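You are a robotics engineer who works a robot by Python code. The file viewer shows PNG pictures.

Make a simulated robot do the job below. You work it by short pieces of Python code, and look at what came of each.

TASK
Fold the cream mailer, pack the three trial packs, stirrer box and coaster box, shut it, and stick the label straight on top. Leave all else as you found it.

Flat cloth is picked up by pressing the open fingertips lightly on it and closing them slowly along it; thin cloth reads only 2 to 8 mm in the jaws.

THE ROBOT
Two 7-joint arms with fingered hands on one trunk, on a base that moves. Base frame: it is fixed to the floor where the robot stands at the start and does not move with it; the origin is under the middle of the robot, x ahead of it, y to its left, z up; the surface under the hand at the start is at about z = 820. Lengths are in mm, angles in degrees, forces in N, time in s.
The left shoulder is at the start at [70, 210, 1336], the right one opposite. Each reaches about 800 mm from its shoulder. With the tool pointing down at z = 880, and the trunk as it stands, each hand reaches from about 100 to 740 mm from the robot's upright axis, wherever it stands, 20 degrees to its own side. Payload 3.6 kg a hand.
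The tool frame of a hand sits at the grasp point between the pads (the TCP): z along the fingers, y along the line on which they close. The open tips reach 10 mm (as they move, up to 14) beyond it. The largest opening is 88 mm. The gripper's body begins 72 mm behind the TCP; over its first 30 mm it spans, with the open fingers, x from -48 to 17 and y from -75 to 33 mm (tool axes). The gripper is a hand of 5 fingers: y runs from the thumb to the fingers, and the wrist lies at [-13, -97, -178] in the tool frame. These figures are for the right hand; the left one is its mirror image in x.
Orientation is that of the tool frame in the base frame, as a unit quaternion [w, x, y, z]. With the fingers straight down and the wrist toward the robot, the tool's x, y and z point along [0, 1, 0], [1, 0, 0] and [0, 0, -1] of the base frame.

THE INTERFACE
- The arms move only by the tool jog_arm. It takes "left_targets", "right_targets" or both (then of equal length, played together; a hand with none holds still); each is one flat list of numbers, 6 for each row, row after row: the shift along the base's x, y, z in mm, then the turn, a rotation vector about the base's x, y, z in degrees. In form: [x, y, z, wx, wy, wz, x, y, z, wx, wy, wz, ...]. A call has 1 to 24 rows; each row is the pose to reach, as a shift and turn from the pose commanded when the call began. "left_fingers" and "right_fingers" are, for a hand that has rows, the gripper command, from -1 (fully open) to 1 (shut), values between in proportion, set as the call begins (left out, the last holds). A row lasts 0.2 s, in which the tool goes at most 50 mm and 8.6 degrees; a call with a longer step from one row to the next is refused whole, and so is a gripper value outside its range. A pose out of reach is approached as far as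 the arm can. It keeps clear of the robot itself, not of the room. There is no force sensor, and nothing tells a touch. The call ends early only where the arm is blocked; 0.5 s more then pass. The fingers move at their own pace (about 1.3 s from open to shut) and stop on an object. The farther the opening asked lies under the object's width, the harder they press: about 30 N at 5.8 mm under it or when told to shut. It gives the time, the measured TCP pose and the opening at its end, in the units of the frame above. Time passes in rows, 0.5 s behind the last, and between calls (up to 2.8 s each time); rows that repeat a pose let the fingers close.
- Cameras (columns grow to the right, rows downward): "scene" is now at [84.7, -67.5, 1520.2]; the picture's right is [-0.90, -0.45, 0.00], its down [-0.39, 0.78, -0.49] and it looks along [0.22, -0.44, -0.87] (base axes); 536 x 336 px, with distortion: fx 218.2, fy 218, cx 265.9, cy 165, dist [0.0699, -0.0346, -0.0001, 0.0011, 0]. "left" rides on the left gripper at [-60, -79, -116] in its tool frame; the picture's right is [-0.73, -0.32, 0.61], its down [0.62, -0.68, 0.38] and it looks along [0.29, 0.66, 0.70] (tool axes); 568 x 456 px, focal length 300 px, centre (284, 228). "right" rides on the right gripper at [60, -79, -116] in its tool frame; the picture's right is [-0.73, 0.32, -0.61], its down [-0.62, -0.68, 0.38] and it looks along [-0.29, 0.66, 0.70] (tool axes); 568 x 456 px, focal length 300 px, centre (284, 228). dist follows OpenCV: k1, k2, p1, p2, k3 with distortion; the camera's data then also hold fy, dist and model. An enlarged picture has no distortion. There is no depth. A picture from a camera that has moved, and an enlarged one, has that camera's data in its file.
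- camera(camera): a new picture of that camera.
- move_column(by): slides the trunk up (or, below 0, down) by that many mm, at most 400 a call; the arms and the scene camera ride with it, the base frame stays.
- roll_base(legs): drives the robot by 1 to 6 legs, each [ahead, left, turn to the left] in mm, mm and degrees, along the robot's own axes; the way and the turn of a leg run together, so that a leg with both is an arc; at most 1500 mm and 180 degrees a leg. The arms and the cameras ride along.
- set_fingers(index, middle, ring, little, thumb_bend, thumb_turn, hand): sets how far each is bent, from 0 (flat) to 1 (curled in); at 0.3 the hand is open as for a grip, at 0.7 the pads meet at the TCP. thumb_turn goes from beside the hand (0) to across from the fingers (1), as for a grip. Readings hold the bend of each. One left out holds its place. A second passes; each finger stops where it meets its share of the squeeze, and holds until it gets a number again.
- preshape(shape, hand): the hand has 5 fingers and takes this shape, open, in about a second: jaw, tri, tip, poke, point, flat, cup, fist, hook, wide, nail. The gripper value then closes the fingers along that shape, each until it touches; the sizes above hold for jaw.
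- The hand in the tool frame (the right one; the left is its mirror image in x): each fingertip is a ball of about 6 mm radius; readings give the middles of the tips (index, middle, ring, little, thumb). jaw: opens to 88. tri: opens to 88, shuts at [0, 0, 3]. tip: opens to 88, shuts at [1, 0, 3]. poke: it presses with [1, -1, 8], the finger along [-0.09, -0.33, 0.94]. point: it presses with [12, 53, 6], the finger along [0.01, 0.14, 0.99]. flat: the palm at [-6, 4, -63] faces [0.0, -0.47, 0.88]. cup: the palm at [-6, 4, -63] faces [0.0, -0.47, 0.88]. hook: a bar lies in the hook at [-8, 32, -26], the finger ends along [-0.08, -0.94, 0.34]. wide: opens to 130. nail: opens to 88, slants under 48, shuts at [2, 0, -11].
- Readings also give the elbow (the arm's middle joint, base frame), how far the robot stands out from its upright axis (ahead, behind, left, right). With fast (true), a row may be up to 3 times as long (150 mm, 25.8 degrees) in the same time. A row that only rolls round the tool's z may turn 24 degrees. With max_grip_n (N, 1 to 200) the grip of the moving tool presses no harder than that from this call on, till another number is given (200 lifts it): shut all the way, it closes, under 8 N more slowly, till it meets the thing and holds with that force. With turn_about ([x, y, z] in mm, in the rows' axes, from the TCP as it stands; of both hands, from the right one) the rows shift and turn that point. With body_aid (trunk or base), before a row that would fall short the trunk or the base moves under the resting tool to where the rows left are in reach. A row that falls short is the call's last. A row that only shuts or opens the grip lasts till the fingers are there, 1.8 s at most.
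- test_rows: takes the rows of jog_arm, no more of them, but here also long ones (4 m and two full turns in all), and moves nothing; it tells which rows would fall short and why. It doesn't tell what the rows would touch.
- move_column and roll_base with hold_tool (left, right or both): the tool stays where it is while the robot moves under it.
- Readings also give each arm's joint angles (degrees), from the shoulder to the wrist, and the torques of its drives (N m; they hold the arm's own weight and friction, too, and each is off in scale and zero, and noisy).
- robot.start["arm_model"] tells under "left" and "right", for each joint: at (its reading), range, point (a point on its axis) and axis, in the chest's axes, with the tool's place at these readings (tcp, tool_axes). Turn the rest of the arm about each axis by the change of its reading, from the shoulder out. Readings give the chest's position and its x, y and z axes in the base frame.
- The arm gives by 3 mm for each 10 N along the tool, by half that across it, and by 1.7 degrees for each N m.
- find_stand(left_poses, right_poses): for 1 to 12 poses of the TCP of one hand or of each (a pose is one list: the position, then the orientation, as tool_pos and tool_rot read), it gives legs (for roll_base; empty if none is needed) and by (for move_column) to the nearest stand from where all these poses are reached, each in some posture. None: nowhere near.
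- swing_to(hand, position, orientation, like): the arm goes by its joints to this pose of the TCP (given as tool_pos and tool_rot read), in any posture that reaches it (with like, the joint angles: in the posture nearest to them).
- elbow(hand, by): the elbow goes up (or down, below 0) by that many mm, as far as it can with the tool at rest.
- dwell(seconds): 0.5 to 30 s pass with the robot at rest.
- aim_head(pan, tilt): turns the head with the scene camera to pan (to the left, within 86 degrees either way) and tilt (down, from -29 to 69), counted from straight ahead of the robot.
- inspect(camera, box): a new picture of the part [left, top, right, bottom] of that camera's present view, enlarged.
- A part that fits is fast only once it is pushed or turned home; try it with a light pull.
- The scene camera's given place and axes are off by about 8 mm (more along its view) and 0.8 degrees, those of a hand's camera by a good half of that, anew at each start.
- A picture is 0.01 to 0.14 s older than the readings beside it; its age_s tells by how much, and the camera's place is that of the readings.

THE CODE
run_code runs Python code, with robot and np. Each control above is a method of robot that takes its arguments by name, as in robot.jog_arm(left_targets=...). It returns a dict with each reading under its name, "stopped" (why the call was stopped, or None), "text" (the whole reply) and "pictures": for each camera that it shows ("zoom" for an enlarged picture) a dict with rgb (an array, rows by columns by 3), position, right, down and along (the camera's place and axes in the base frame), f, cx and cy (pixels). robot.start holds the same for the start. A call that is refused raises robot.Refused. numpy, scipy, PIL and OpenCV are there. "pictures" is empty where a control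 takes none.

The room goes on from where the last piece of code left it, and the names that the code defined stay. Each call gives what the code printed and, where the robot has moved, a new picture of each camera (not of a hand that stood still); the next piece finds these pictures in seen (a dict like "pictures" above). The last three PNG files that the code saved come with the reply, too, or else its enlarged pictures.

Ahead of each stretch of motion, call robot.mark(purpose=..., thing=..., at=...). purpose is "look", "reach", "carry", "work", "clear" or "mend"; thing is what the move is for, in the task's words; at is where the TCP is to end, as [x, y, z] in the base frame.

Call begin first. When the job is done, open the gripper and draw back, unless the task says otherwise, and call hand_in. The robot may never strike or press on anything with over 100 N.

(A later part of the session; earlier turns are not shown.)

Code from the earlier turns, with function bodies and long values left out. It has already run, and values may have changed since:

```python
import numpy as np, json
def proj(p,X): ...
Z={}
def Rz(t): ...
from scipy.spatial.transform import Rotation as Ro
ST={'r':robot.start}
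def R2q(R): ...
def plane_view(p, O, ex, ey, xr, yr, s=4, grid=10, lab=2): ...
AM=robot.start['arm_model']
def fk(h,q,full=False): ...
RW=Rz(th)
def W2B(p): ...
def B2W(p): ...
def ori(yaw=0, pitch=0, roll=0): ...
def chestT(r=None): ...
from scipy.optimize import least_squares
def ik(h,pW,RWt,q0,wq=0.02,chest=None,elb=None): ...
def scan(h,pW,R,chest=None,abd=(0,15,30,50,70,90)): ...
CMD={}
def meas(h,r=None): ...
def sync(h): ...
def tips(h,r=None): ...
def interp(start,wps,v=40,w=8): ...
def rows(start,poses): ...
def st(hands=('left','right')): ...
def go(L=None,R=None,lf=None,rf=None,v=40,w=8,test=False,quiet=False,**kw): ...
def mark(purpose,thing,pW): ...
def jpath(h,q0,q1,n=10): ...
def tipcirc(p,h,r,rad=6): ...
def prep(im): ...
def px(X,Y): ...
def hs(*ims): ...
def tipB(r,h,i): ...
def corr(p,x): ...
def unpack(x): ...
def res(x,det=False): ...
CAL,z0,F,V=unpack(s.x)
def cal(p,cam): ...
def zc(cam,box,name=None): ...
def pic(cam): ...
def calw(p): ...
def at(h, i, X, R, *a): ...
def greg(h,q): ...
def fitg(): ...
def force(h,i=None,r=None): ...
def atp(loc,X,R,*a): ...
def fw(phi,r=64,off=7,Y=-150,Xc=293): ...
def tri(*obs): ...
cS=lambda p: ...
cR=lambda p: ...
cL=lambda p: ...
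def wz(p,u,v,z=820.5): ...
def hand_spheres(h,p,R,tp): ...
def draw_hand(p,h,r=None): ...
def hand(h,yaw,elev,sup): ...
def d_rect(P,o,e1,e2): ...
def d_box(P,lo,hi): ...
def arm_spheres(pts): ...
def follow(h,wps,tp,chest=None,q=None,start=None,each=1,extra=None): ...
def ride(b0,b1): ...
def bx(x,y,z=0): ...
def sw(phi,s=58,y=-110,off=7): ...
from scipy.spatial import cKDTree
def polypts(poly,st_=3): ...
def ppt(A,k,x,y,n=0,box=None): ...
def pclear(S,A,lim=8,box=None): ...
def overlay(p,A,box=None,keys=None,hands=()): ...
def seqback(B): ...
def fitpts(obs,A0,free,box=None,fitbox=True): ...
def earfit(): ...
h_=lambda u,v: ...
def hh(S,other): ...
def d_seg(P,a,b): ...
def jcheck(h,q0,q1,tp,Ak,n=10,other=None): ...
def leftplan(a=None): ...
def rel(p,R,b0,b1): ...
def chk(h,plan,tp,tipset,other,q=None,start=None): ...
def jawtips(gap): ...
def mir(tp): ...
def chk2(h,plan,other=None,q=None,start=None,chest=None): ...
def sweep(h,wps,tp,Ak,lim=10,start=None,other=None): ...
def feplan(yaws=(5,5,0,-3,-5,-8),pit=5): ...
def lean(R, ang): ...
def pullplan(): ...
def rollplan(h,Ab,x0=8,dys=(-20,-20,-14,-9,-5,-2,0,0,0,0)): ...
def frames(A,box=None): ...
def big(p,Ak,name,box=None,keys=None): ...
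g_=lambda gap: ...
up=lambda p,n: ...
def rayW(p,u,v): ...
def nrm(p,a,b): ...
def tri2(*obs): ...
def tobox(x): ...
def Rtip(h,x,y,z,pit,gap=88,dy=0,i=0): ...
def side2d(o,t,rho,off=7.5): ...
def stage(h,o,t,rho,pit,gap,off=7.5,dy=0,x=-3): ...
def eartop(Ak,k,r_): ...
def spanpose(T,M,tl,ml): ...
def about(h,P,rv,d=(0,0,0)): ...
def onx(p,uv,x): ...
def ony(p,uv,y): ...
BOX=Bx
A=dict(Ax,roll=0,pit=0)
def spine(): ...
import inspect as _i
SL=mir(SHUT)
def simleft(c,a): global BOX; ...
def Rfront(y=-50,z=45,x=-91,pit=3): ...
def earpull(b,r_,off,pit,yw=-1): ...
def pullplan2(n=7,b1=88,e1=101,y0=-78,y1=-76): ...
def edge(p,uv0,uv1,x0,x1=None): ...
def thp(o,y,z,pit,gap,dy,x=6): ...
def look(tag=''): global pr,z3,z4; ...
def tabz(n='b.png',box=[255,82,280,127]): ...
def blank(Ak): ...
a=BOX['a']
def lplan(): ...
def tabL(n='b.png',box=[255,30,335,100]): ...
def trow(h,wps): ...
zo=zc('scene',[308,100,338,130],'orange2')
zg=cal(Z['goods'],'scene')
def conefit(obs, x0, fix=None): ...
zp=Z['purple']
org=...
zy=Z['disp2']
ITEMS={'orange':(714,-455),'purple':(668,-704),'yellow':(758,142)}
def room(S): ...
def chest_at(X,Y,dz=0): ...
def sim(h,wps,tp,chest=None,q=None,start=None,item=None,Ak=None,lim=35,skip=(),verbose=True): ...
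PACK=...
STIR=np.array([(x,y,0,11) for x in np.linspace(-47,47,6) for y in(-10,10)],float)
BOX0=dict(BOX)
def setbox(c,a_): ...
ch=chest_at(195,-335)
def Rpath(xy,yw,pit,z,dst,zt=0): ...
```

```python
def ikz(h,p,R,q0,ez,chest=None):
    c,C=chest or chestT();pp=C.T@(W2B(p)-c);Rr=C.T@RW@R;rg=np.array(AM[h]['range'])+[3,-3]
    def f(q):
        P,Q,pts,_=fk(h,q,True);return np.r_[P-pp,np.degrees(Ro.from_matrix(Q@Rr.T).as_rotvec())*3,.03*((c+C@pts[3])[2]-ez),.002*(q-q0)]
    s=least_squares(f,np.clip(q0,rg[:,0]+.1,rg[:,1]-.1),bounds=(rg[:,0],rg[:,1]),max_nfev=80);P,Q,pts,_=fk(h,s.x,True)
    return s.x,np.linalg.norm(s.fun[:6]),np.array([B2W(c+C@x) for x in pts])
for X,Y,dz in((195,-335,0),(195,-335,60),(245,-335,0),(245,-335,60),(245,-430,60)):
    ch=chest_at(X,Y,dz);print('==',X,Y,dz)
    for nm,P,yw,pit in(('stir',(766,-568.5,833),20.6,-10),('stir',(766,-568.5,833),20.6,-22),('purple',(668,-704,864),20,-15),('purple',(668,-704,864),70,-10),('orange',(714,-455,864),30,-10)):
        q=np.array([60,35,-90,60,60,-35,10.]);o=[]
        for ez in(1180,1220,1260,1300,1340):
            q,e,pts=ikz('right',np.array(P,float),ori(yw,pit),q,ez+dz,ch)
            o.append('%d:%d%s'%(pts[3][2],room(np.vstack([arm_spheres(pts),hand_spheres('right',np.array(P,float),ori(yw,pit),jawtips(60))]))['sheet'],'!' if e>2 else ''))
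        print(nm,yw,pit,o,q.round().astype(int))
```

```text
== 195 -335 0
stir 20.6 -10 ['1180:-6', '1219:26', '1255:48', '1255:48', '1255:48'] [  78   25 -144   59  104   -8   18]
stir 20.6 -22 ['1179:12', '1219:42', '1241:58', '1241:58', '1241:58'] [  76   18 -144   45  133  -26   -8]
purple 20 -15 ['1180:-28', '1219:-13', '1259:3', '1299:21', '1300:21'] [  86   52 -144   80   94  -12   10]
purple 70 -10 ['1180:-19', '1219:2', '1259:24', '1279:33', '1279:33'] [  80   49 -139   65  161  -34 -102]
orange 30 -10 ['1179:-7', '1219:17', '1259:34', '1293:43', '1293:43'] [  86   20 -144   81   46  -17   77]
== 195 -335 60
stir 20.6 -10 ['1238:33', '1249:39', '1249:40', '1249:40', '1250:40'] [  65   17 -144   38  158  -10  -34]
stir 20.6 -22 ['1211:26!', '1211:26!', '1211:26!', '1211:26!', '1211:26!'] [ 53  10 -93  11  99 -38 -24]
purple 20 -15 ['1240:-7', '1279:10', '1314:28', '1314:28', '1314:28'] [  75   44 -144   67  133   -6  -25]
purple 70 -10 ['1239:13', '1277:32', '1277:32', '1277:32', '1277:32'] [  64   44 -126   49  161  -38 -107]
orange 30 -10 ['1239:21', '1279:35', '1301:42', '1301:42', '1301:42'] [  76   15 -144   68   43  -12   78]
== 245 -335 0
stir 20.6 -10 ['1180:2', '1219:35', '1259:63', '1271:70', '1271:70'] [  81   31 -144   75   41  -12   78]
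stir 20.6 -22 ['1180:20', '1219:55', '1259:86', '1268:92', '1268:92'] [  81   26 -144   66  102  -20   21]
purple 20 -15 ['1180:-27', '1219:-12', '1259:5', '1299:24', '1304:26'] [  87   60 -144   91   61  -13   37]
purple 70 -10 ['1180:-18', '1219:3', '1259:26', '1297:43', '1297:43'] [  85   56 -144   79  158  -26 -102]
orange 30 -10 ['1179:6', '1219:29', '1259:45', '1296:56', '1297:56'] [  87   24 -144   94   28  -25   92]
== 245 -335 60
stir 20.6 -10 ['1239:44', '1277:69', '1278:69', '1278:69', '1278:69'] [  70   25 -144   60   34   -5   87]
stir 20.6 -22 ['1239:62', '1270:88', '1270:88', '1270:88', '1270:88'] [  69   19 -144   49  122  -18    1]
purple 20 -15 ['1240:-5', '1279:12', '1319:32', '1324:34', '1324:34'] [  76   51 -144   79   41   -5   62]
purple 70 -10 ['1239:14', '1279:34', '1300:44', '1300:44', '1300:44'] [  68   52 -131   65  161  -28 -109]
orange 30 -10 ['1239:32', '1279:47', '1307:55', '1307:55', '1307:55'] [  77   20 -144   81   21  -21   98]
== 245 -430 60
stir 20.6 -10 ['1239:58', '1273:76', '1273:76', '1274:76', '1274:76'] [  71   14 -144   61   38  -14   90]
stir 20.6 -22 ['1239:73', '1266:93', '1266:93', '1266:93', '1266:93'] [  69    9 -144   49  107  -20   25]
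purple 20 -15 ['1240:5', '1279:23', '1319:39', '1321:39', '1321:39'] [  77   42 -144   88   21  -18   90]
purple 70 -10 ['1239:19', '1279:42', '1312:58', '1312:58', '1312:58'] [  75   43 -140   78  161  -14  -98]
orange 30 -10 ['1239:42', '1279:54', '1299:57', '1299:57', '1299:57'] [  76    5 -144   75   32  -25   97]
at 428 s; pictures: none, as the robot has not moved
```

```python
def chest_at(X,Y,dz=0,hd=0):
    c,C=chestT();w_=B2W(c);cur=np.degrees(np.arctan2(*(RW.T@C)[[1,0],0]))
    return W2B(np.array([X,Y,w_[2]+dz])),Rz(np.radians(hd-cur))@C
for X,Y,dz,hd in((230,-500,0,30),(230,-500,60,30),(230,-570,60,30),(205,-560,60,45)):
    ch=chest_at(X,Y,dz,hd);print('==',X,Y,dz,hd)
    for nm,P,yw,pit in(('stir',(766,-568.5,833),20.6,-10),('stir',(766,-568.5,833),20.6,-22),('purple',(668,-704,864),20,-15),('purple',(668,-704,864),60,-10),('purple',(668,-704,864),90,0),('orange',(714,-455,864),30,-10),('orange',(714,-455,864),70,0)):
        q=np.array([20,45,-60,80,60,-35,10.]);o=[]
        for ez in(1120,1160,1200,1240,1280):
            q,e,pts=ikz('right',np.array(P,float),ori(yw,pit),q,ez+dz,ch)
            o.append('%d:%d%s'%(pts[3][2],room(np.vstack([arm_spheres(pts),hand_spheres('right',np.array(P,float),ori(yw,pit),jawtips(60))]))['sheet'],'!' if e>2 else ''))
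            if ez==1200:qm=q.round().astype(int)
        print(nm,yw,pit,o,qm,q.round().astype(int))
```

```text
== 230 -500 0 30
stir 20.6 -10 ['1120:-21', '1159:32', '1199:74', '1239:99', '1279:113'] [ 35  61 -79  95  27 -43  71] [  80   51 -143   95   16  -32  114]
stir 20.6 -22 ['1120:-10', '1159:43', '1199:90', '1239:122', '1279:139'] [ 41  58 -80  88  49 -48  53] [  81   49 -140   88   55  -27   79]
purple 20 -15 ['1120:-30', '1159:-26', '1199:-3', '1239:20', '1279:40'] [-43  58   4 115  33 -47  39] [-25  83 -31 115  21 -35  75]
purple 60 -10 ['1120:-43', '1159:-27', '1199:-1', '1239:26', '1279:48'] [-44  57   9 108  65 -39 -27] [-43  81 -11 108  59 -16  -1]
purple 90 0 ['1120:-31', '1159:-11', '1199:14', '1239:41', '1279:70'] [-39  59   7  97 102 -47 -84] [ -22   83  -33   97  142  -25 -107]
orange 30 -10 ['1119:1', '1159:49', '1199:64', '1239:65', '1279:65'] [ 51  51 -95 103  26 -54  77] [  82   40 -137  103   25  -43  107]
orange 70 0 ['1120:-12', '1159:43', '1199:77', '1239:88', '1279:88'] [ 44  57 -87  99  41 -25  23] [  81   47 -139   99  -10  -16   98]
== 230 -500 60 30
stir 20.6 -10 ['1179:31', '1219:72', '1259:100', '1296:112', '1296:112'] [  52   53 -110   82   19  -31   94] [  71   43 -144   82    7  -27  128]
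stir 20.6 -22 ['1180:46', '1219:91', '1259:122', '1299:139', '1300:139'] [  54   50 -108   74   53  -32   62] [  72   40 -144   74   53  -18   87]
purple 20 -15 ['1180:-18', '1219:2', '1259:23', '1299:42', '1333:50'] [-26  65 -24 103  24 -36  55] [  70   70 -144  103   -7  -29  121]
purple 60 -10 ['1180:-18', '1219:6', '1259:33', '1299:54', '1334:62'] [-30  64 -17  97  67 -23 -24] [  67   73 -141   97  -59  -11  132]
purple 90 0 ['1180:-7', '1219:20', '1259:49', '1298:79', '1299:80'] [ -21   66  -25   84  122  -35 -100] [  16   76  -78   84  161  -24 -125]
orange 30 -10 ['1179:38', '1219:59', '1259:65', '1299:65', '1310:65'] [  59   43 -114   91   21  -43   92] [  77   31 -144   91   17  -37  121]
orange 70 0 ['1180:37', '1219:72', '1259:88', '1299:88', '1305:88'] [  55   49 -110   87   14  -12   59] [  74   38 -144   87  -40  -18  134]
== 230 -570 60 30
stir 20.6 -10 ['1179:51', '1219:89', '1259:108', '1290:113', '1290:113'] [  60   41 -120   78   23  -34  101] [  72   33 -144   78   19  -29  125]
stir 20.6 -22 ['1179:62', '1219:105', '1259:129', '1293:139', '1293:139'] [  61   38 -117   70   57  -33   69] [  73   30 -144   70   62  -21   85]
purple 20 -15 ['1180:-12', '1219:20', '1259:41', '1299:50', '1321:50'] [  9  68 -64 105  17 -42  76] [  72   60 -144  105    2  -37  121]
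purple 60 -10 ['1180:-10', '1219:22', '1259:49', '1298:62', '1325:62'] [ -3  68 -49 100  42 -23  12] [  71   64 -144  100  -28  -17  109]
purple 90 0 ['1180:9', '1219:39', '1259:68', '1295:85', '1295:85'] [  1  68 -51  90 116 -24 -86] [  39   71 -101   90  161  -14 -119]
orange 30 -10 ['1179:49', '1219:64', '1259:65', '1299:65', '1307:65'] [  63   30 -119   83   28  -44   95] [  77   19 -144   83   29  -35  119]
orange 70 0 ['1179:55', '1219:84', '1259:88', '1299:88', '1300:88'] [  61   36 -118   81   12  -15   70] [  75   26 -144   81  -27  -17  130]
== 205 -560 60 45
stir 20.6 -10 ['1180:37', '1219:79', '1259:104', '1299:115', '1302:116'] [ 37  62 -93  83  18 -33  97] [  69   52 -144   83    6  -28  137]
stir 20.6 -22 ['1180:52', '1219:97', '1259:126', '1299:141', '1305:141'] [ 41  60 -93  76  51 -33  66] [  71   50 -144   76   48  -17   98]
purple 20 -15 ['1180:-16', '1219:5', '1259:27', '1299:45', '1330:50'] [-46  57  -3 105  20 -37  60] [  36   81 -110  105   -6  -32  122]
purple 60 -10 ['1180:-18', '1219:9', '1259:36', '1299:58', '1333:62'] [-49  55   3  99  60 -23 -16] [ 21  83 -96  99 -50 -14 126]
purple 90 0 ['1261:54', '1220:23', '1259:53', '1299:83', '1329:85'] [-44  58   0  87 -60  32  83] [  43   80 -123   87   44   26    8]
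orange 30 -10 ['1179:44', '1219:63', '1259:65', '1299:65', '1316:65'] [  51   53 -103   91   21  -45   95] [  76   41 -144   91   18  -37  126]
orange 70 0 ['1180:44', '1219:78', '1259:88', '1299:88', '1310:88'] [ 43  58 -97  87   9 -14  65] [  73   47 -144   87  -40  -21  139]
at 428 s; pictures: none, as the robot has not moved
```

```python
A.update(lid=-3,back=86.5,front=87,dz=1.5)
Lp=(bx(-2,130,36),lean(ori(a-97,2),16))
loc=np.array([-2,130,36.]);Lt=(np.r_[375,-140,822.3]+Rz(np.radians(5))@loc,lean(ori(5-97,2),16))
Lmid=(Lp[0]+[15,60,0],Rz(np.radians(-5))@Lp[1])
follow('left',[Lp,Lmid,Lt],SL)
p0=tobox(CMD['right'][0])
rw=[(bx(p0[0],p0[1],60),lean(ori(100,0),10),30),(bx(-15,p0[1]-8,122),lean(ori(97,0),12),35),(np.array([290.,-440,975]),ori(55,5)),(np.array([275.,-600,985]),ori(25,8))]
sim('right',rw,jawtips(30),skip=('table',))
mark('carry','cream mailer',Lt[0])
go(L=[Lp],lf=g_(14),w=4,quiet=True)
go(L=[(Lp[0],None)],lf=1,max_grip_n=14,quiet=True)
go(R=rw[:2],quiet=True)
go(L=[(*Lmid,12),(*Lt,12)],R=rw[2:])
ps=zc('scene',[160,95,340,255]);setbox((375,-140),5);big(ps,A,'a.png')
zk=zc('scene',[445,190,495,228],'coaster');up(zk,'b.png')
```

```text
0 [ 293. -116.  858.] [  7  27 -35 100  47 -55 -58] e0 elb [   0.  135. 1060.] {'table': 28} 
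1 [308. -56. 858.] [  9  34 -32  96  62 -56 -73] e0 elb [   8.  167. 1079.] {'table': 28} 
2 [362. -11. 858.] [ 20  33 -32  81  70 -62 -87] e0 elb [  55.  163. 1093.] {'table': 27} 
0 [ 349. -295.  882.] [  79   30 -130   81  -30   22   76] e0 elb [ 210. -546. 1268.] {'h:box': 13}
1 [ 331. -308.  944.] [  93   36 -137   98  -30   14   82] e0 elb [ 201. -578. 1327.] {'h:box': 24}
2 [ 290. -440.  975.] [ 104   66 -147  114  -80    6  152] e0 elb [  84. -685. 1346.] {}
3 [ 275. -600.  985.] [ 109   96 -144  111  -90   13  161] e0 elb [ -67. -718. 1309.] {}
t 435.9 stopped None
left W [361.3 -11.2 859.6] off [-0.3 -0.5  1.3] [-0.2 -0.1 -0.2] w 4.8 jaw q [ 20  35 -33  82  72 -61 -86] elb [  54.  169. 1096.]
right W [ 273.7 -597.   984.5] off [-1.3  3.  -0.5] [ 0.2  0.  -0.1] w 5.8 jaw q [  87   95 -125  112  -96   11  168] elb [ -62. -723. 1318.]
at 436 s; pictures: scene, right, left, a.png, b.png
```

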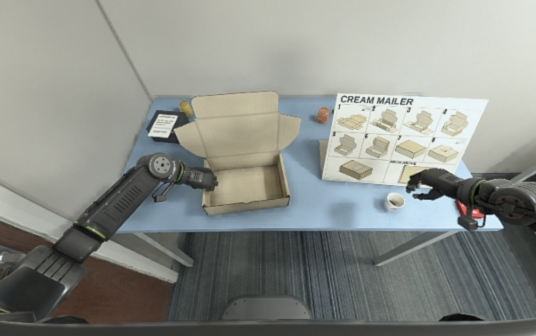

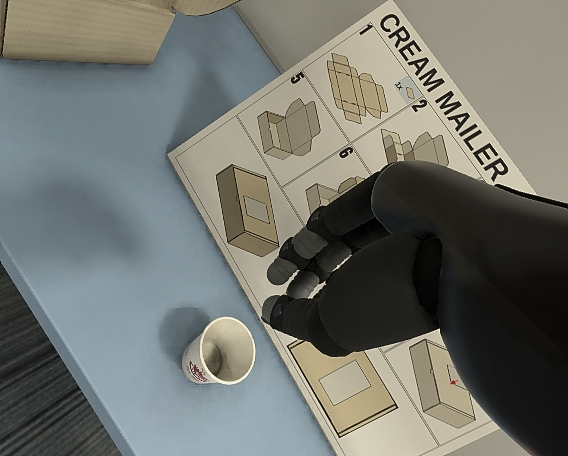

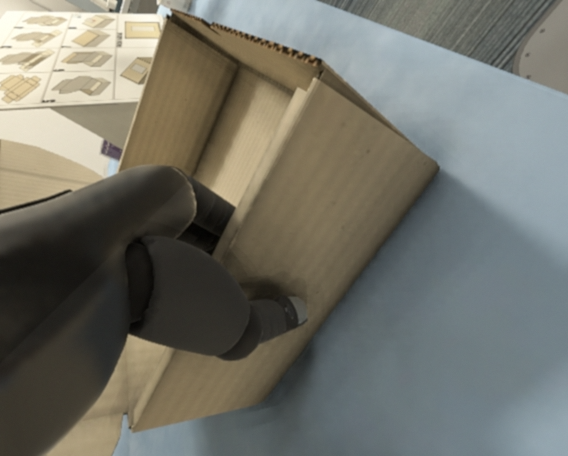

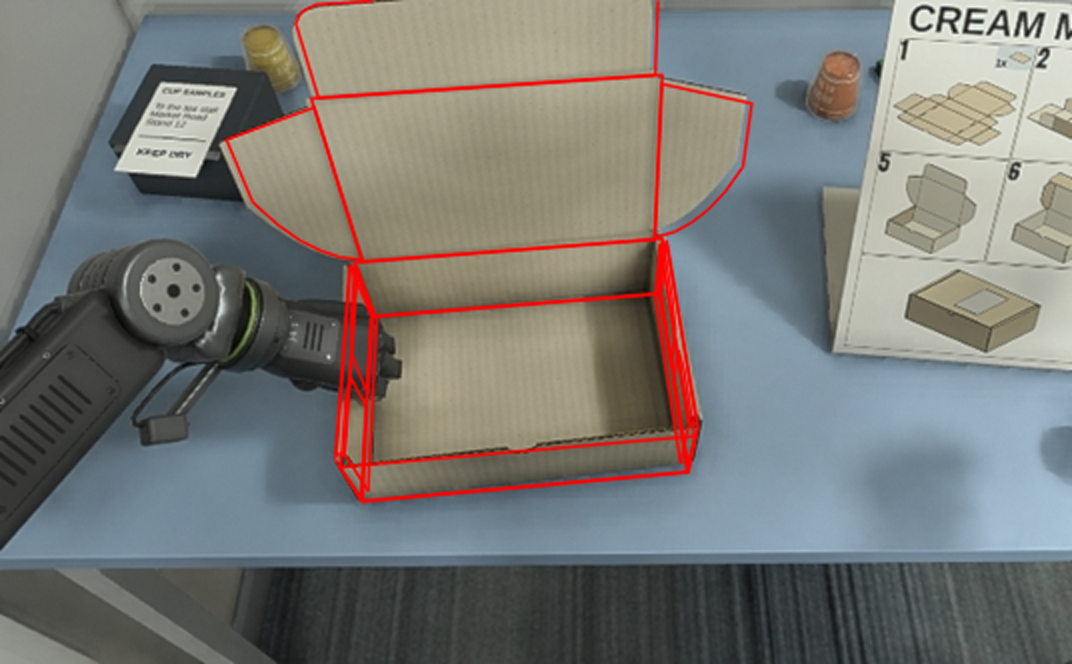

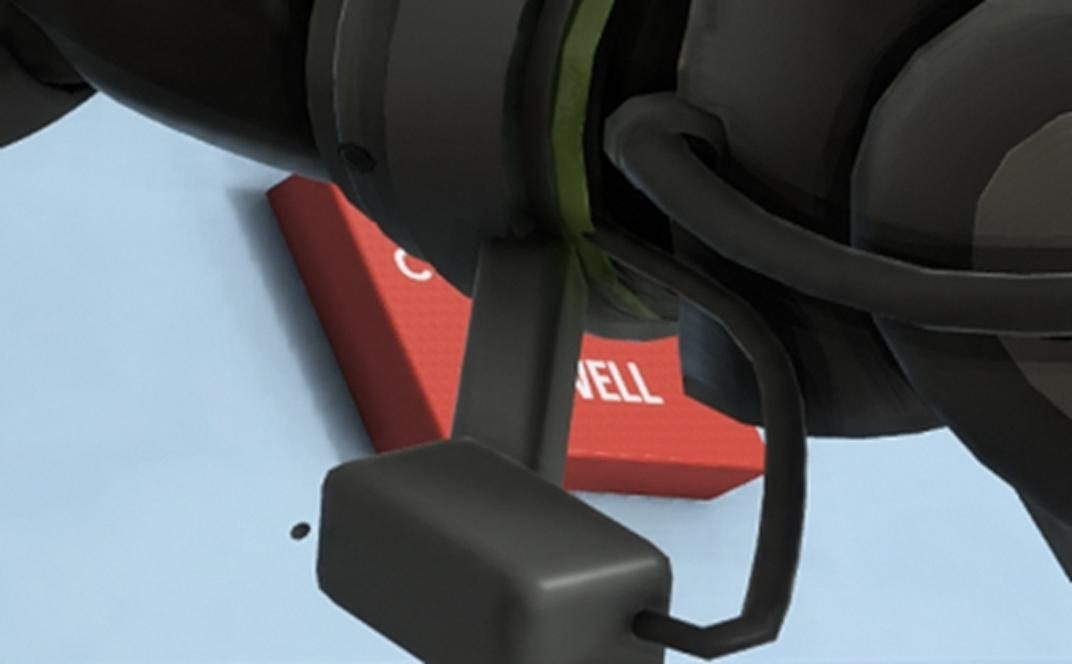

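```python
st()
p=pic('scene'); up(p,'s.png')
pr=pic('right'); up(pr,'r.png')
```

```text
t 435.9 stopped None
left W [361.3 -11.2 859.6] off [-0.3 -0.5  1.3] [-0.2 -0.1 -0.2] w 4.8 jaw q [ 20  35 -33  82  72 -61 -86] elb [  54.  169. 1096.]
right W [ 273.7 -597.   984.5] off [-1.3  3.  -0.5] [ 0.2  0.  -0.1] w 5.8 jaw q [  87   95 -125  112  -96   11  168] elb [ -62. -723. 1318.]
at 436 s; pictures: s.png, r.png
```

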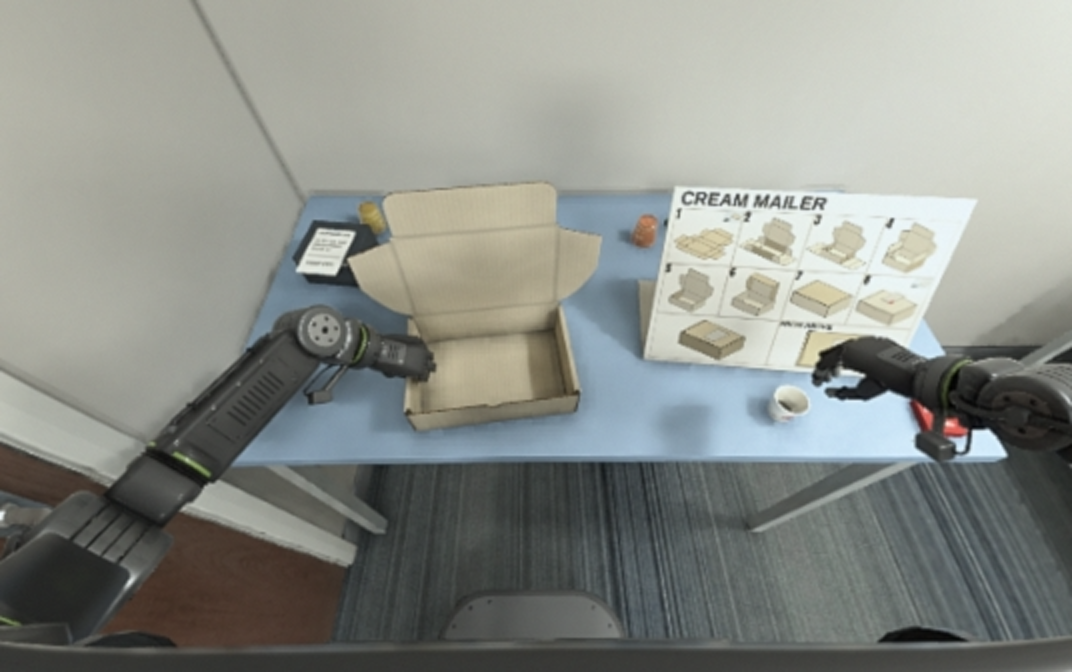

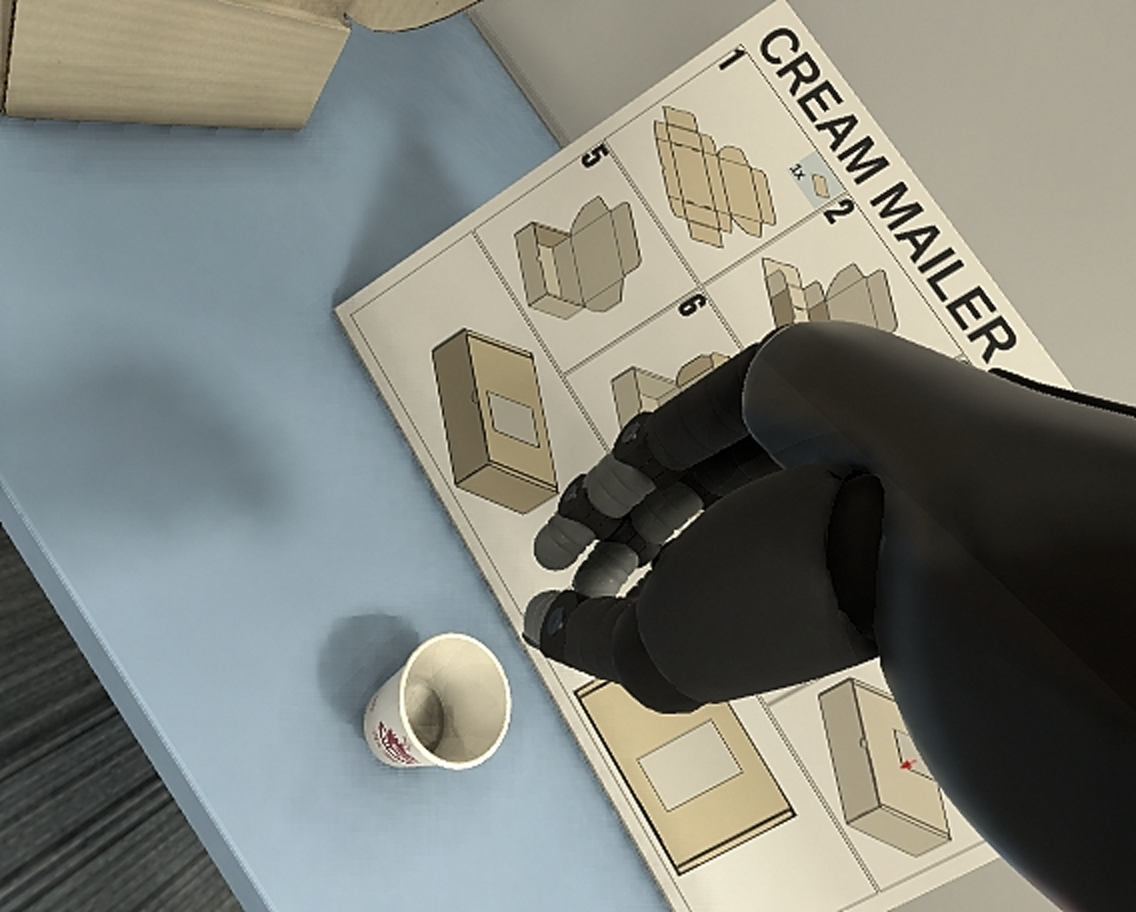

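```python
up(Z['coaster'],'a.png'); up(Z['goods'],'b.png')
z=zc('scene',[430,170,520,250]); up(z,'c.png')
print(Z['coaster']['position'],Z['goods']['position'])
```

```text
[ -62.60336728 -198.16709978 1517.65043098] [ 126.3  -30.4 1527.3]
at 436 s; pictures: a.png, b.png, c.png
```

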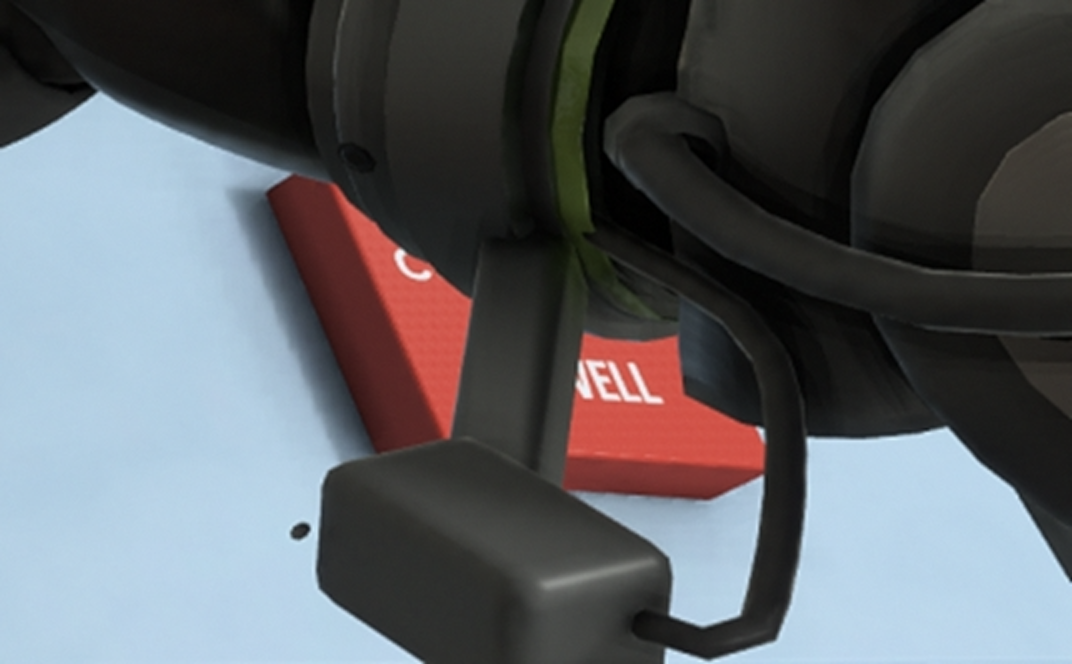

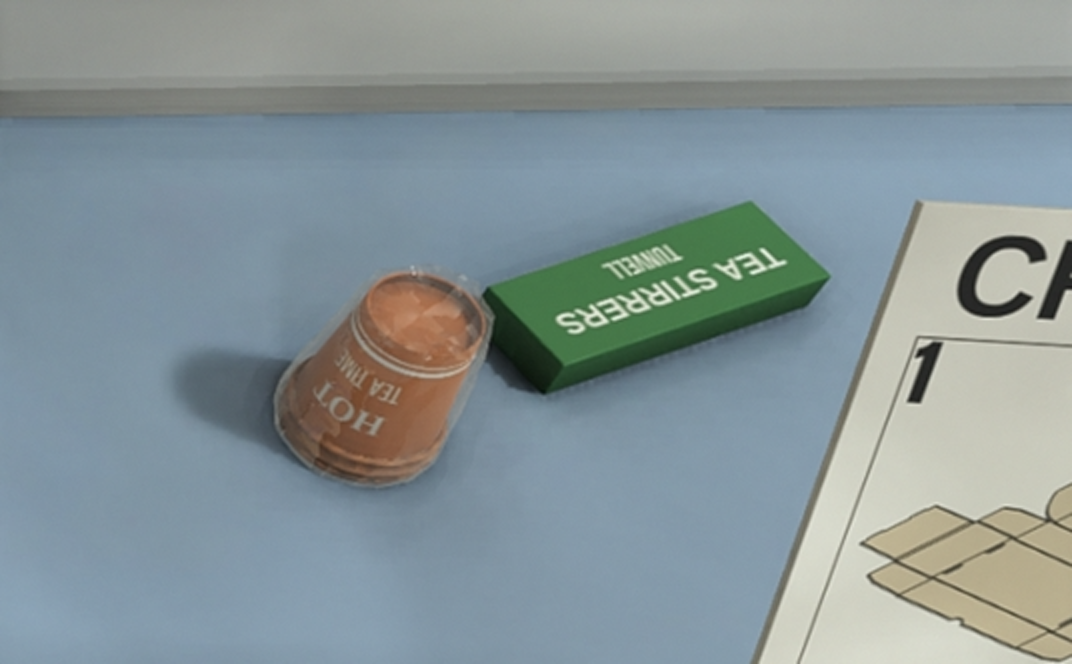

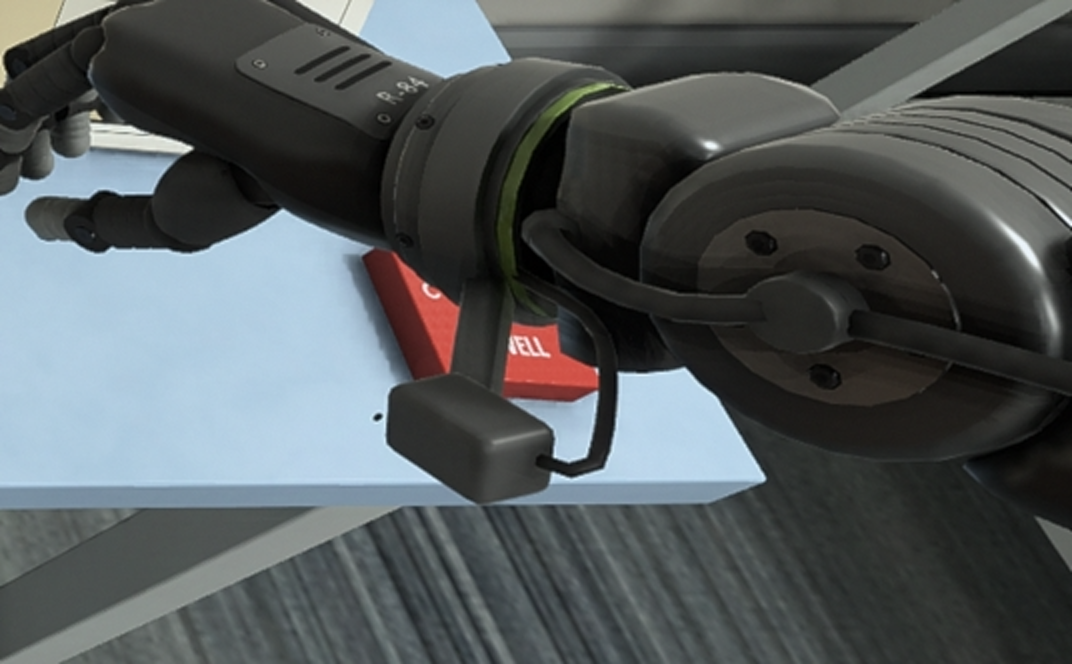

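```python
p=Z['coaster']
def W2(u,v,z): return wz(p,u/2,v/2,z)
for nm,(u,v) in dict(FLb=(268,196),Lb=(378,450),Nb=(566,488),NRb=(708,499)).items(): print(nm,W2(u,v,820.5))
for h in (15,18,20,22,25):
    print(h,[W2(u,v,820.5+h)[:2] for (u,v) in [(297,175),(440,435),(568,451),(765,468)]])
print(ST['r'].keys())
print(ST['r']['text'])
```

```text
FLb [ 326.2 -840.5  820.5]
Lb [ 275.  -836.6  820.5]
Nb [ 267.4 -867.6  820.5]
NRb [ 265.1 -892.6  820.5]
15 [array([ 323.6, -834.4]), array([ 272. , -835.7]), array([ 268.8, -857.3]), array([ 265.3, -891.2])]
18 [array([ 322.2, -831.6]), array([ 270.8, -832.9]), array([ 267.6, -854.5]), array([ 264.2, -888.2])]
20 [array([ 321.3, -829.8]), array([ 270. , -831.1]), array([ 266.8, -852.6]), array([ 263.4, -886.2])]
22 [array([ 320.3, -827.9]), array([ 269.2, -829.2]), array([ 266.1, -850.7]), array([ 262.6, -884.2])]
25 [array([ 318.9, -825.2]), array([ 268.1, -826.5]), array([ 264.9, -847.8]), array([ 261.5, -881.2])]
dict_keys(['stopped', 'text', 't', 'left_tool_pos', 'left_tool_rot', 'left_width', 'left_shape', 'left_bend', 'left_fingertips', 'left_joint angles', 'left_joint torques', 'left_elbow', 'right_tool_pos', 'right_tool_rot', 'right_width', 'right_shape', 'right_bend', 'right_fingertips', 'right_joint angles', 'right_joint torques', 'right_elbow', "left joints allow a turn about the tool's z of", "right joints allow a turn about the tool's z of", 'trunk travel left (down, up)', 'robot x, y, heading', 'stands out', 'chest position', 'chest axes', 'head pan, tilt', 'pictures'])
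t: 435.9
left_tool_pos: [337.1, -130.6, 859.6]
left_tool_rot: [0.004, 0.973, -0.188, 0.136]
left_width: 4.8
left_shape: jaw
left_bend: [0.67, 0.69, 0.7, 0.71, 0.68, 1.0]
left_fingertips: [[-4.9, 8.2, 4.3], [9.3, 8.8, 3.6], [23.1, 5.4, -0.6], [34.4, 5.8, -10.3], [0.4, -9.1, 1.6]]
left_joint angles: [19.6, 34.9, -33.2, 81.7, 71.9, -60.8, -86.5]
left_joint torques: [8.55, 6.4, 0.57, 3.6, 0.55, 0.2, 0.1]
left_elbow: [106.9, 141.2, 1095.9]
right_tool_pos: [59.9, -654.0, 984.5]
right_tool_rot: [0.046, 0.671, 0.738, 0.053]
right_width: 5.8
right_shape: jaw
right_bend: [0.68, 0.69, 0.68, 0.68, 0.67, 1.0]
right_fingertips: [[5.1, 7.2, 2.9], [-8.8, 8.2, 3.2], [-22.8, 7.8, 0.2], [-36.3, 10.1, -10.1], [-1.1, -9.4, 2.0]]
right_joint angles: [87.4, 95.1, -124.7, 112.5, -95.6, 11.1, 168.0]
right_joint torques: [4.61, 0.92, 5.06, 0.87, -0.01, -0.44, 0.16]
right_elbow: [-299.2, -661.5, 1318.0]
left joints allow a turn about the tool's z of: [170.0, -90.0]
right joints allow a turn about the tool's z of: [0.0, 0.0]
trunk travel left (down, up): [-871.0, 69.0]
robot x, y, heading: [-189.0, -150.9, -19.5]
stands out: [528.0, 267.0, 448.0, 580.0]
chest position: [-186.6, -152.0, 1334.1]
chest axes: [[0.9427, -0.3335, -0.0018], [0.3336, 0.9427, 0.0007], [0.0014, -0.0013, 1.0]]
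head pan, tilt: [-0.1, 55.0]
at 436 s; pictures: none, as the robot has not moved
```

```python
q0=np.array(ST['r']['right_joint angles'])
for nm,R_ in dict(a=ori(-5,0),b=ori(-5,0,-8),c=ori(-5,0,-14),d=ori(-95,0),e=ori(-95,10)).items():
    print(nm); go(R=[(np.array([290,-860,930.]),R_),(np.array([296,-866,830.]),R_)],test=True)
```

```text
a
10 rows: right hand would fall short: row 10 (row 10: the arm is stretched; short by 23.0 mm and 0.0 degrees; the last pose is in reach with the trunk moved by -150.0 mm; with body_aid the robot looks for a place from which the rows are in reach)
right fingertips at the last pose, as now bent (base frame): [[2.0, -915.0, 826.0], [-4.0, -927.0, 826.0], [-10.0, -940.0, 829.0], [-13.0, -953.0, 839.0], [-16.0, -913.0, 827.0]]
b
10 rows: every row is in reach
right fingertips at the last pose, as now bent (base frame): [[2.0, -915.0, 825.0], [-4.0, -928.0, 827.0], [-10.0, -940.0, 832.0], [-13.0, -951.0, 844.0], [-16.0, -913.0, 827.0]]
c
10 rows: every row is in reach
right fingertips at the last pose, as now bent (base frame): [[2.0, -915.0, 825.0], [-4.0, -928.0, 828.0], [-9.0, -939.0, 835.0], [-12.0, -950.0, 847.0], [-16.0, -913.0, 827.0]]
d
19 rows: right hand would fall short: row 1, 2, 3, 4, 5, 6, 7, 8, 9, 10, 11, 12, 13, 14, 15, 16, 17, 18, 19 (row 1: joint 3, 7 at its end (1 is at the shoulder); short by 7.0 mm and 4.0 degrees; another posture of the arm reaches the last pose; with body_aid the robot looks for a place from which the rows are in reach)
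right fingertips at the last pose, as now bent (base frame): [[-6.0, -925.0, 826.0], [-19.0, -919.0, 826.0], [-32.0, -913.0, 829.0], [-44.0, -910.0, 839.0], [-5.0, -907.0, 827.0]]
e
19 rows: right hand would fall short: row 1, 2, 3, 4, 5, 6, 7, 8, 9, 10, 11, 12, 13, 14, 15, 16, 17, 18, 19 (row 1: joint 3, 7 at its end (1 is at the shoulder); short by 7.0 mm and 4.0 degrees; another posture of the arm reaches the last pose; with body_aid the robot looks for a place from which the rows are in reach)
right fingertips at the last pose, as now bent (base frame): [[-6.0, -925.0, 828.0], [-19.0, -920.0, 828.0], [-32.0, -913.0, 830.0], [-44.0, -908.0, 841.0], [-5.0, -908.0, 826.0]]
at 436 s; pictures: scene
```

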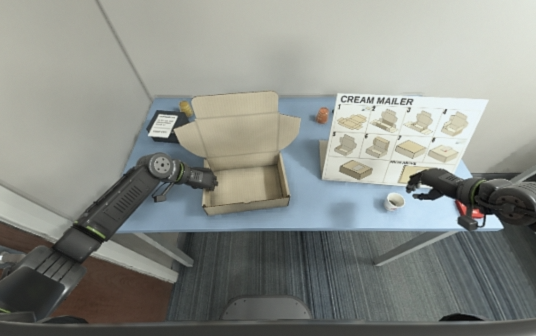

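```python
RL=CMD['left'][1];pL=CMD['left'][0]
LP=[(pL,RL),(pL-RL[:,2]*75,RL),(np.array([230,10,950.]),ori(-60,5)),(np.array([60,70,900.]),ori(-25,-10)),(np.array([-60,100,830.]),ori(-5,-20))]
q=sim('left',LP,mir(jawtips(40)) if True else None,lim=80)
RP=[(np.array([280,-760,965.]),ori(10,4,-4)),(np.array([288,-860,915.]),ori(-5,0,-8)),(np.array([296,-866,830.]),ori(-5,0,-8))]
q=sim('right',RP,jawtips(78),lim=60)
```

```text
0 [362. -11. 858.] [ 20  34 -34  81  71 -61 -86] e0 elb [  57.  167. 1096.] {'h:table': 27, 'h:box': 10}
1 [342. -13. 931.] [ 19  41 -31  98  71 -67 -74] e0 elb [  44.  198. 1114.] {'h:table': 51, 'h:box': 14, 'a:wall': 69, 'a:handle': 68}
2 [230.  10. 950.] [-14  52 -11 122  69 -54 -37] e0 elb [ -75.  247. 1140.] {'h:box': 24, 'a:wall': 20, 'a:handle': 55}
3 [ 60.  70. 900.] [-60  32  12 138  32 -51 -11] e0 elb [-264.  176. 1179.] {'h:box': 51, 'a:wall': 18, 'a:handle': 77}
4 [-60. 100. 830.] [-66   4  20 126  30 -48 -25] e0 elb [-326.   39. 1185.] {}
0 [ 280. -760.  965.] [  96   93 -134   86  -50   14  127] e0 elb [ -51. -720. 1315.] {}
1 [ 288. -860.  915.] [  70   78 -123   58  -10   12  106] e0 elb [  20. -707. 1289.] {}
2 [ 296. -866.  830.] [  40   53 -101   15    9   29   89] e0 elb [  71. -641. 1173.] {'h:table': 1, 'h:sheet': 37}
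at 436 s; pictures: none, as the robot has not moved
```

```python
LP=[(pL,RL),(pL-RL[:,2]*70,RL),(np.array([240,-40,950.]),ori(-50,12)),(np.array([100,20,890.]),ori(-15,5)),(np.array([-40,90,790.]),ori(0,-10))]
q=sim('left',LP,mir(jawtips(40)),lim=80)
go(L=LP,R=RP[:2],test=True)
```

```text
0 [362. -11. 858.] [ 20  34 -34  81  71 -61 -86] e0 elb [  57.  167. 1096.] {'h:table': 27, 'h:box': 10}
1 [343. -13. 926.] [ 19  41 -31  97  71 -66 -74] e0 elb [  44.  197. 1113.] {'h:table': 49, 'h:box': 14, 'a:wall': 70, 'a:handle': 68}
2 [240. -40. 950.] [-16  39 -11 125  53 -51 -27] e0 elb [ -98.  198. 1095.] {'h:box': 25, 'a:wall': 56, 'a:handle': 52}
3 [100.  20. 890.] [-55  14   5 135  22 -38 -14] e0 elb [-285.   85. 1141.] {'h:box': 43, 'a:wall': 76}
4 [-40.  90. 790.] [-65  10  11 116  25 -26 -12] e0 elb [-318.   68. 1180.] {}
19 rows: every row is in reach
left fingertips at the last pose, as now bent (base frame): [[-2.0, 90.0, 784.0], [1.0, 103.0, 786.0], [4.0, 118.0, 789.0], [9.0, 128.0, 799.0], [-17.0, 100.0, 790.0]]
right fingertips at the last pose, as now bent (base frame): [[-4.0, -907.0, 910.0], [-10.0, -919.0, 912.0], [-15.0, -932.0, 917.0], [-18.0, -943.0, 929.0], [-22.0, -905.0, 912.0]]
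at 436 s; pictures: scene
```

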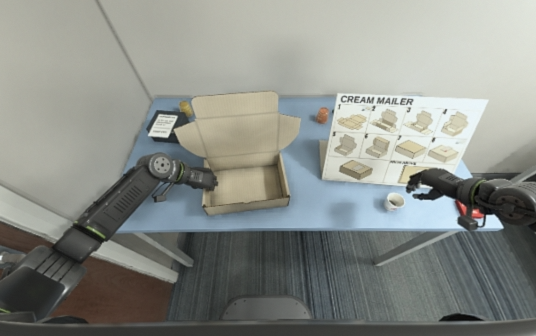

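```python
mark('reach','coaster box',RP[1][0])
LP2=[(pL,RL),(pL,RL),(LP[1][0],RL,28)]+LP[2:]
r=go(L=LP2,R=[(RP[0][0],RP[0][1],30),(RP[1][0],RP[1][1],25)],lf=g_(40),rf=g_(80))
pr=pic('right'); up(pr,'r.png'); ps=pic('scene'); up(ps,'s.png')
```

```text
t 441.4 stopped None
left W [-39.6  92.4 792.2] off [0.4 2.4 2.2] [ 0.1  0.1 -0.2] w 38.8 jaw q [-66  14  10 116  22 -24  -6] elb [-316.   87. 1184.]
right W [ 287.2 -860.   913.9] off [-0.8 -0.  -1.1] [ 0.1  0.  -0.3] w 80.4 jaw q [  70   78 -122   60  -14   11  109] elb [  17. -710. 1292.]
at 441 s; pictures: scene, right, left, r.png, s.png
```

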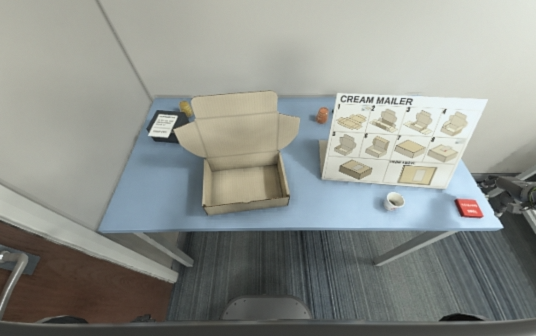

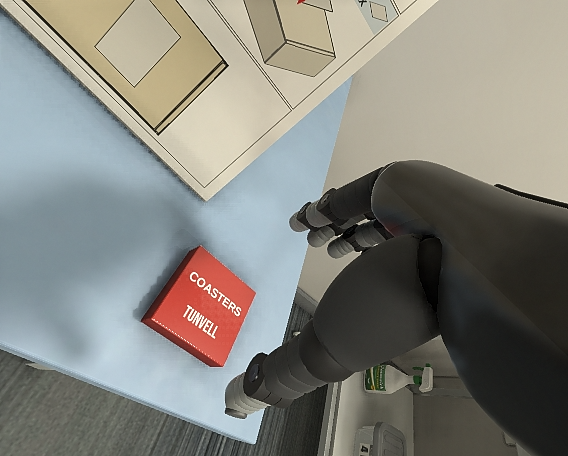

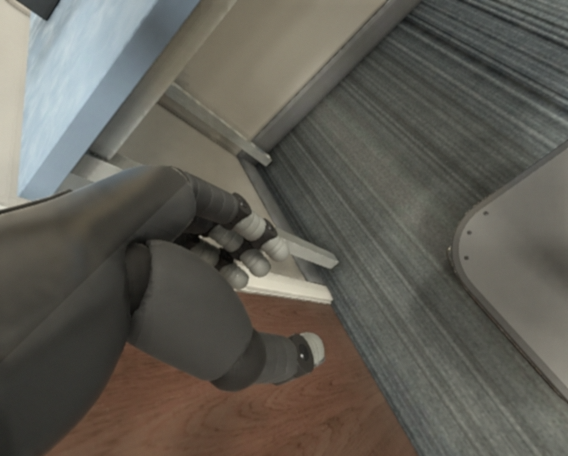

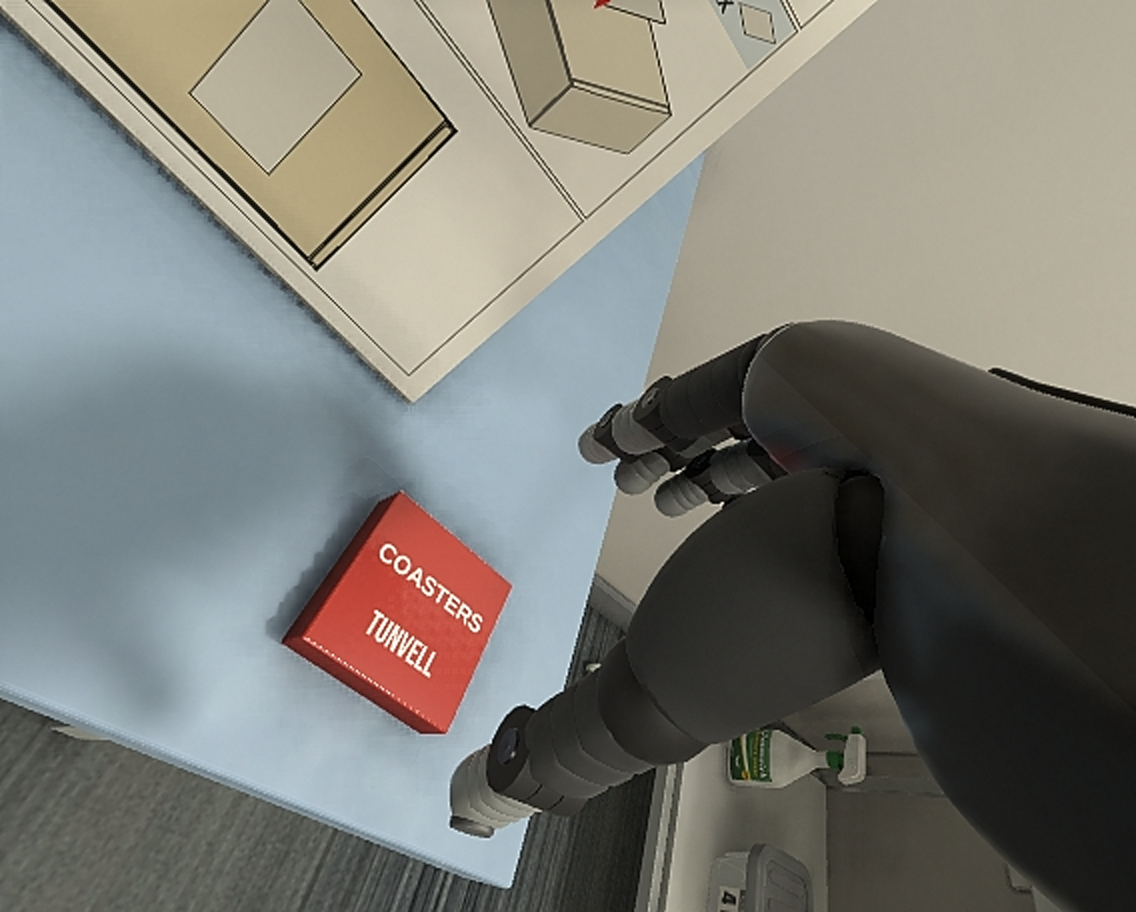

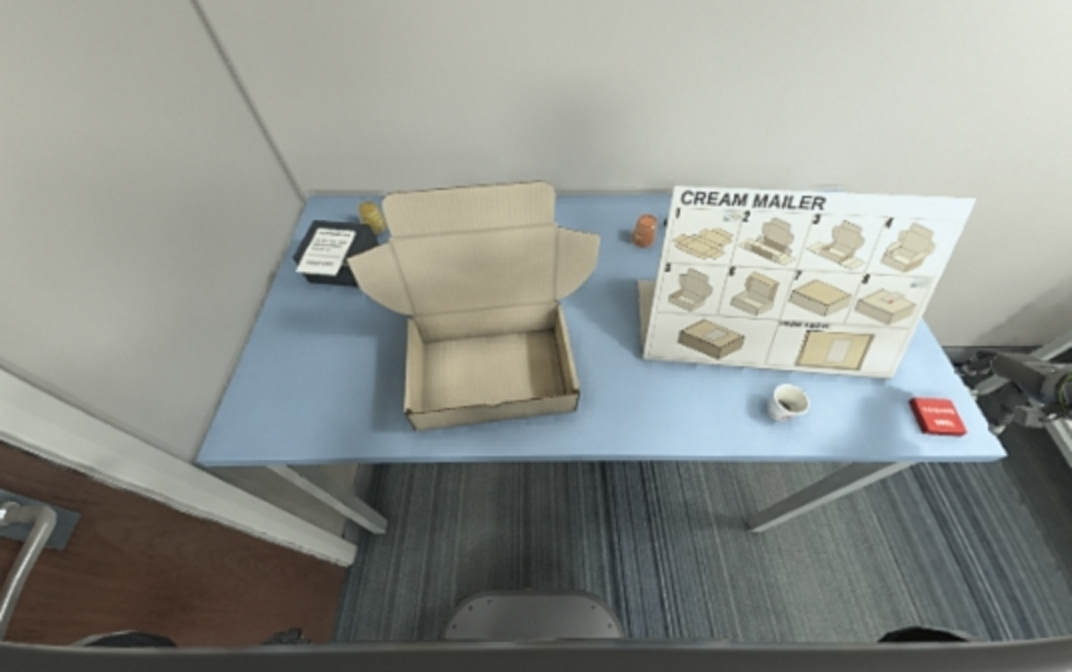

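```python
z1=zc('right',[125,235,275,380],'coastR'); up(z1,'a.png')
z2=zc('scene',[446,190,496,224],'coastS'); up(z2,'b.png')
z3=zc('scene',[384,155,446,192],'aboveS'); up(z3,'c.png')
```

```text
at 441 s; pictures: a.png, b.png, c.png
```

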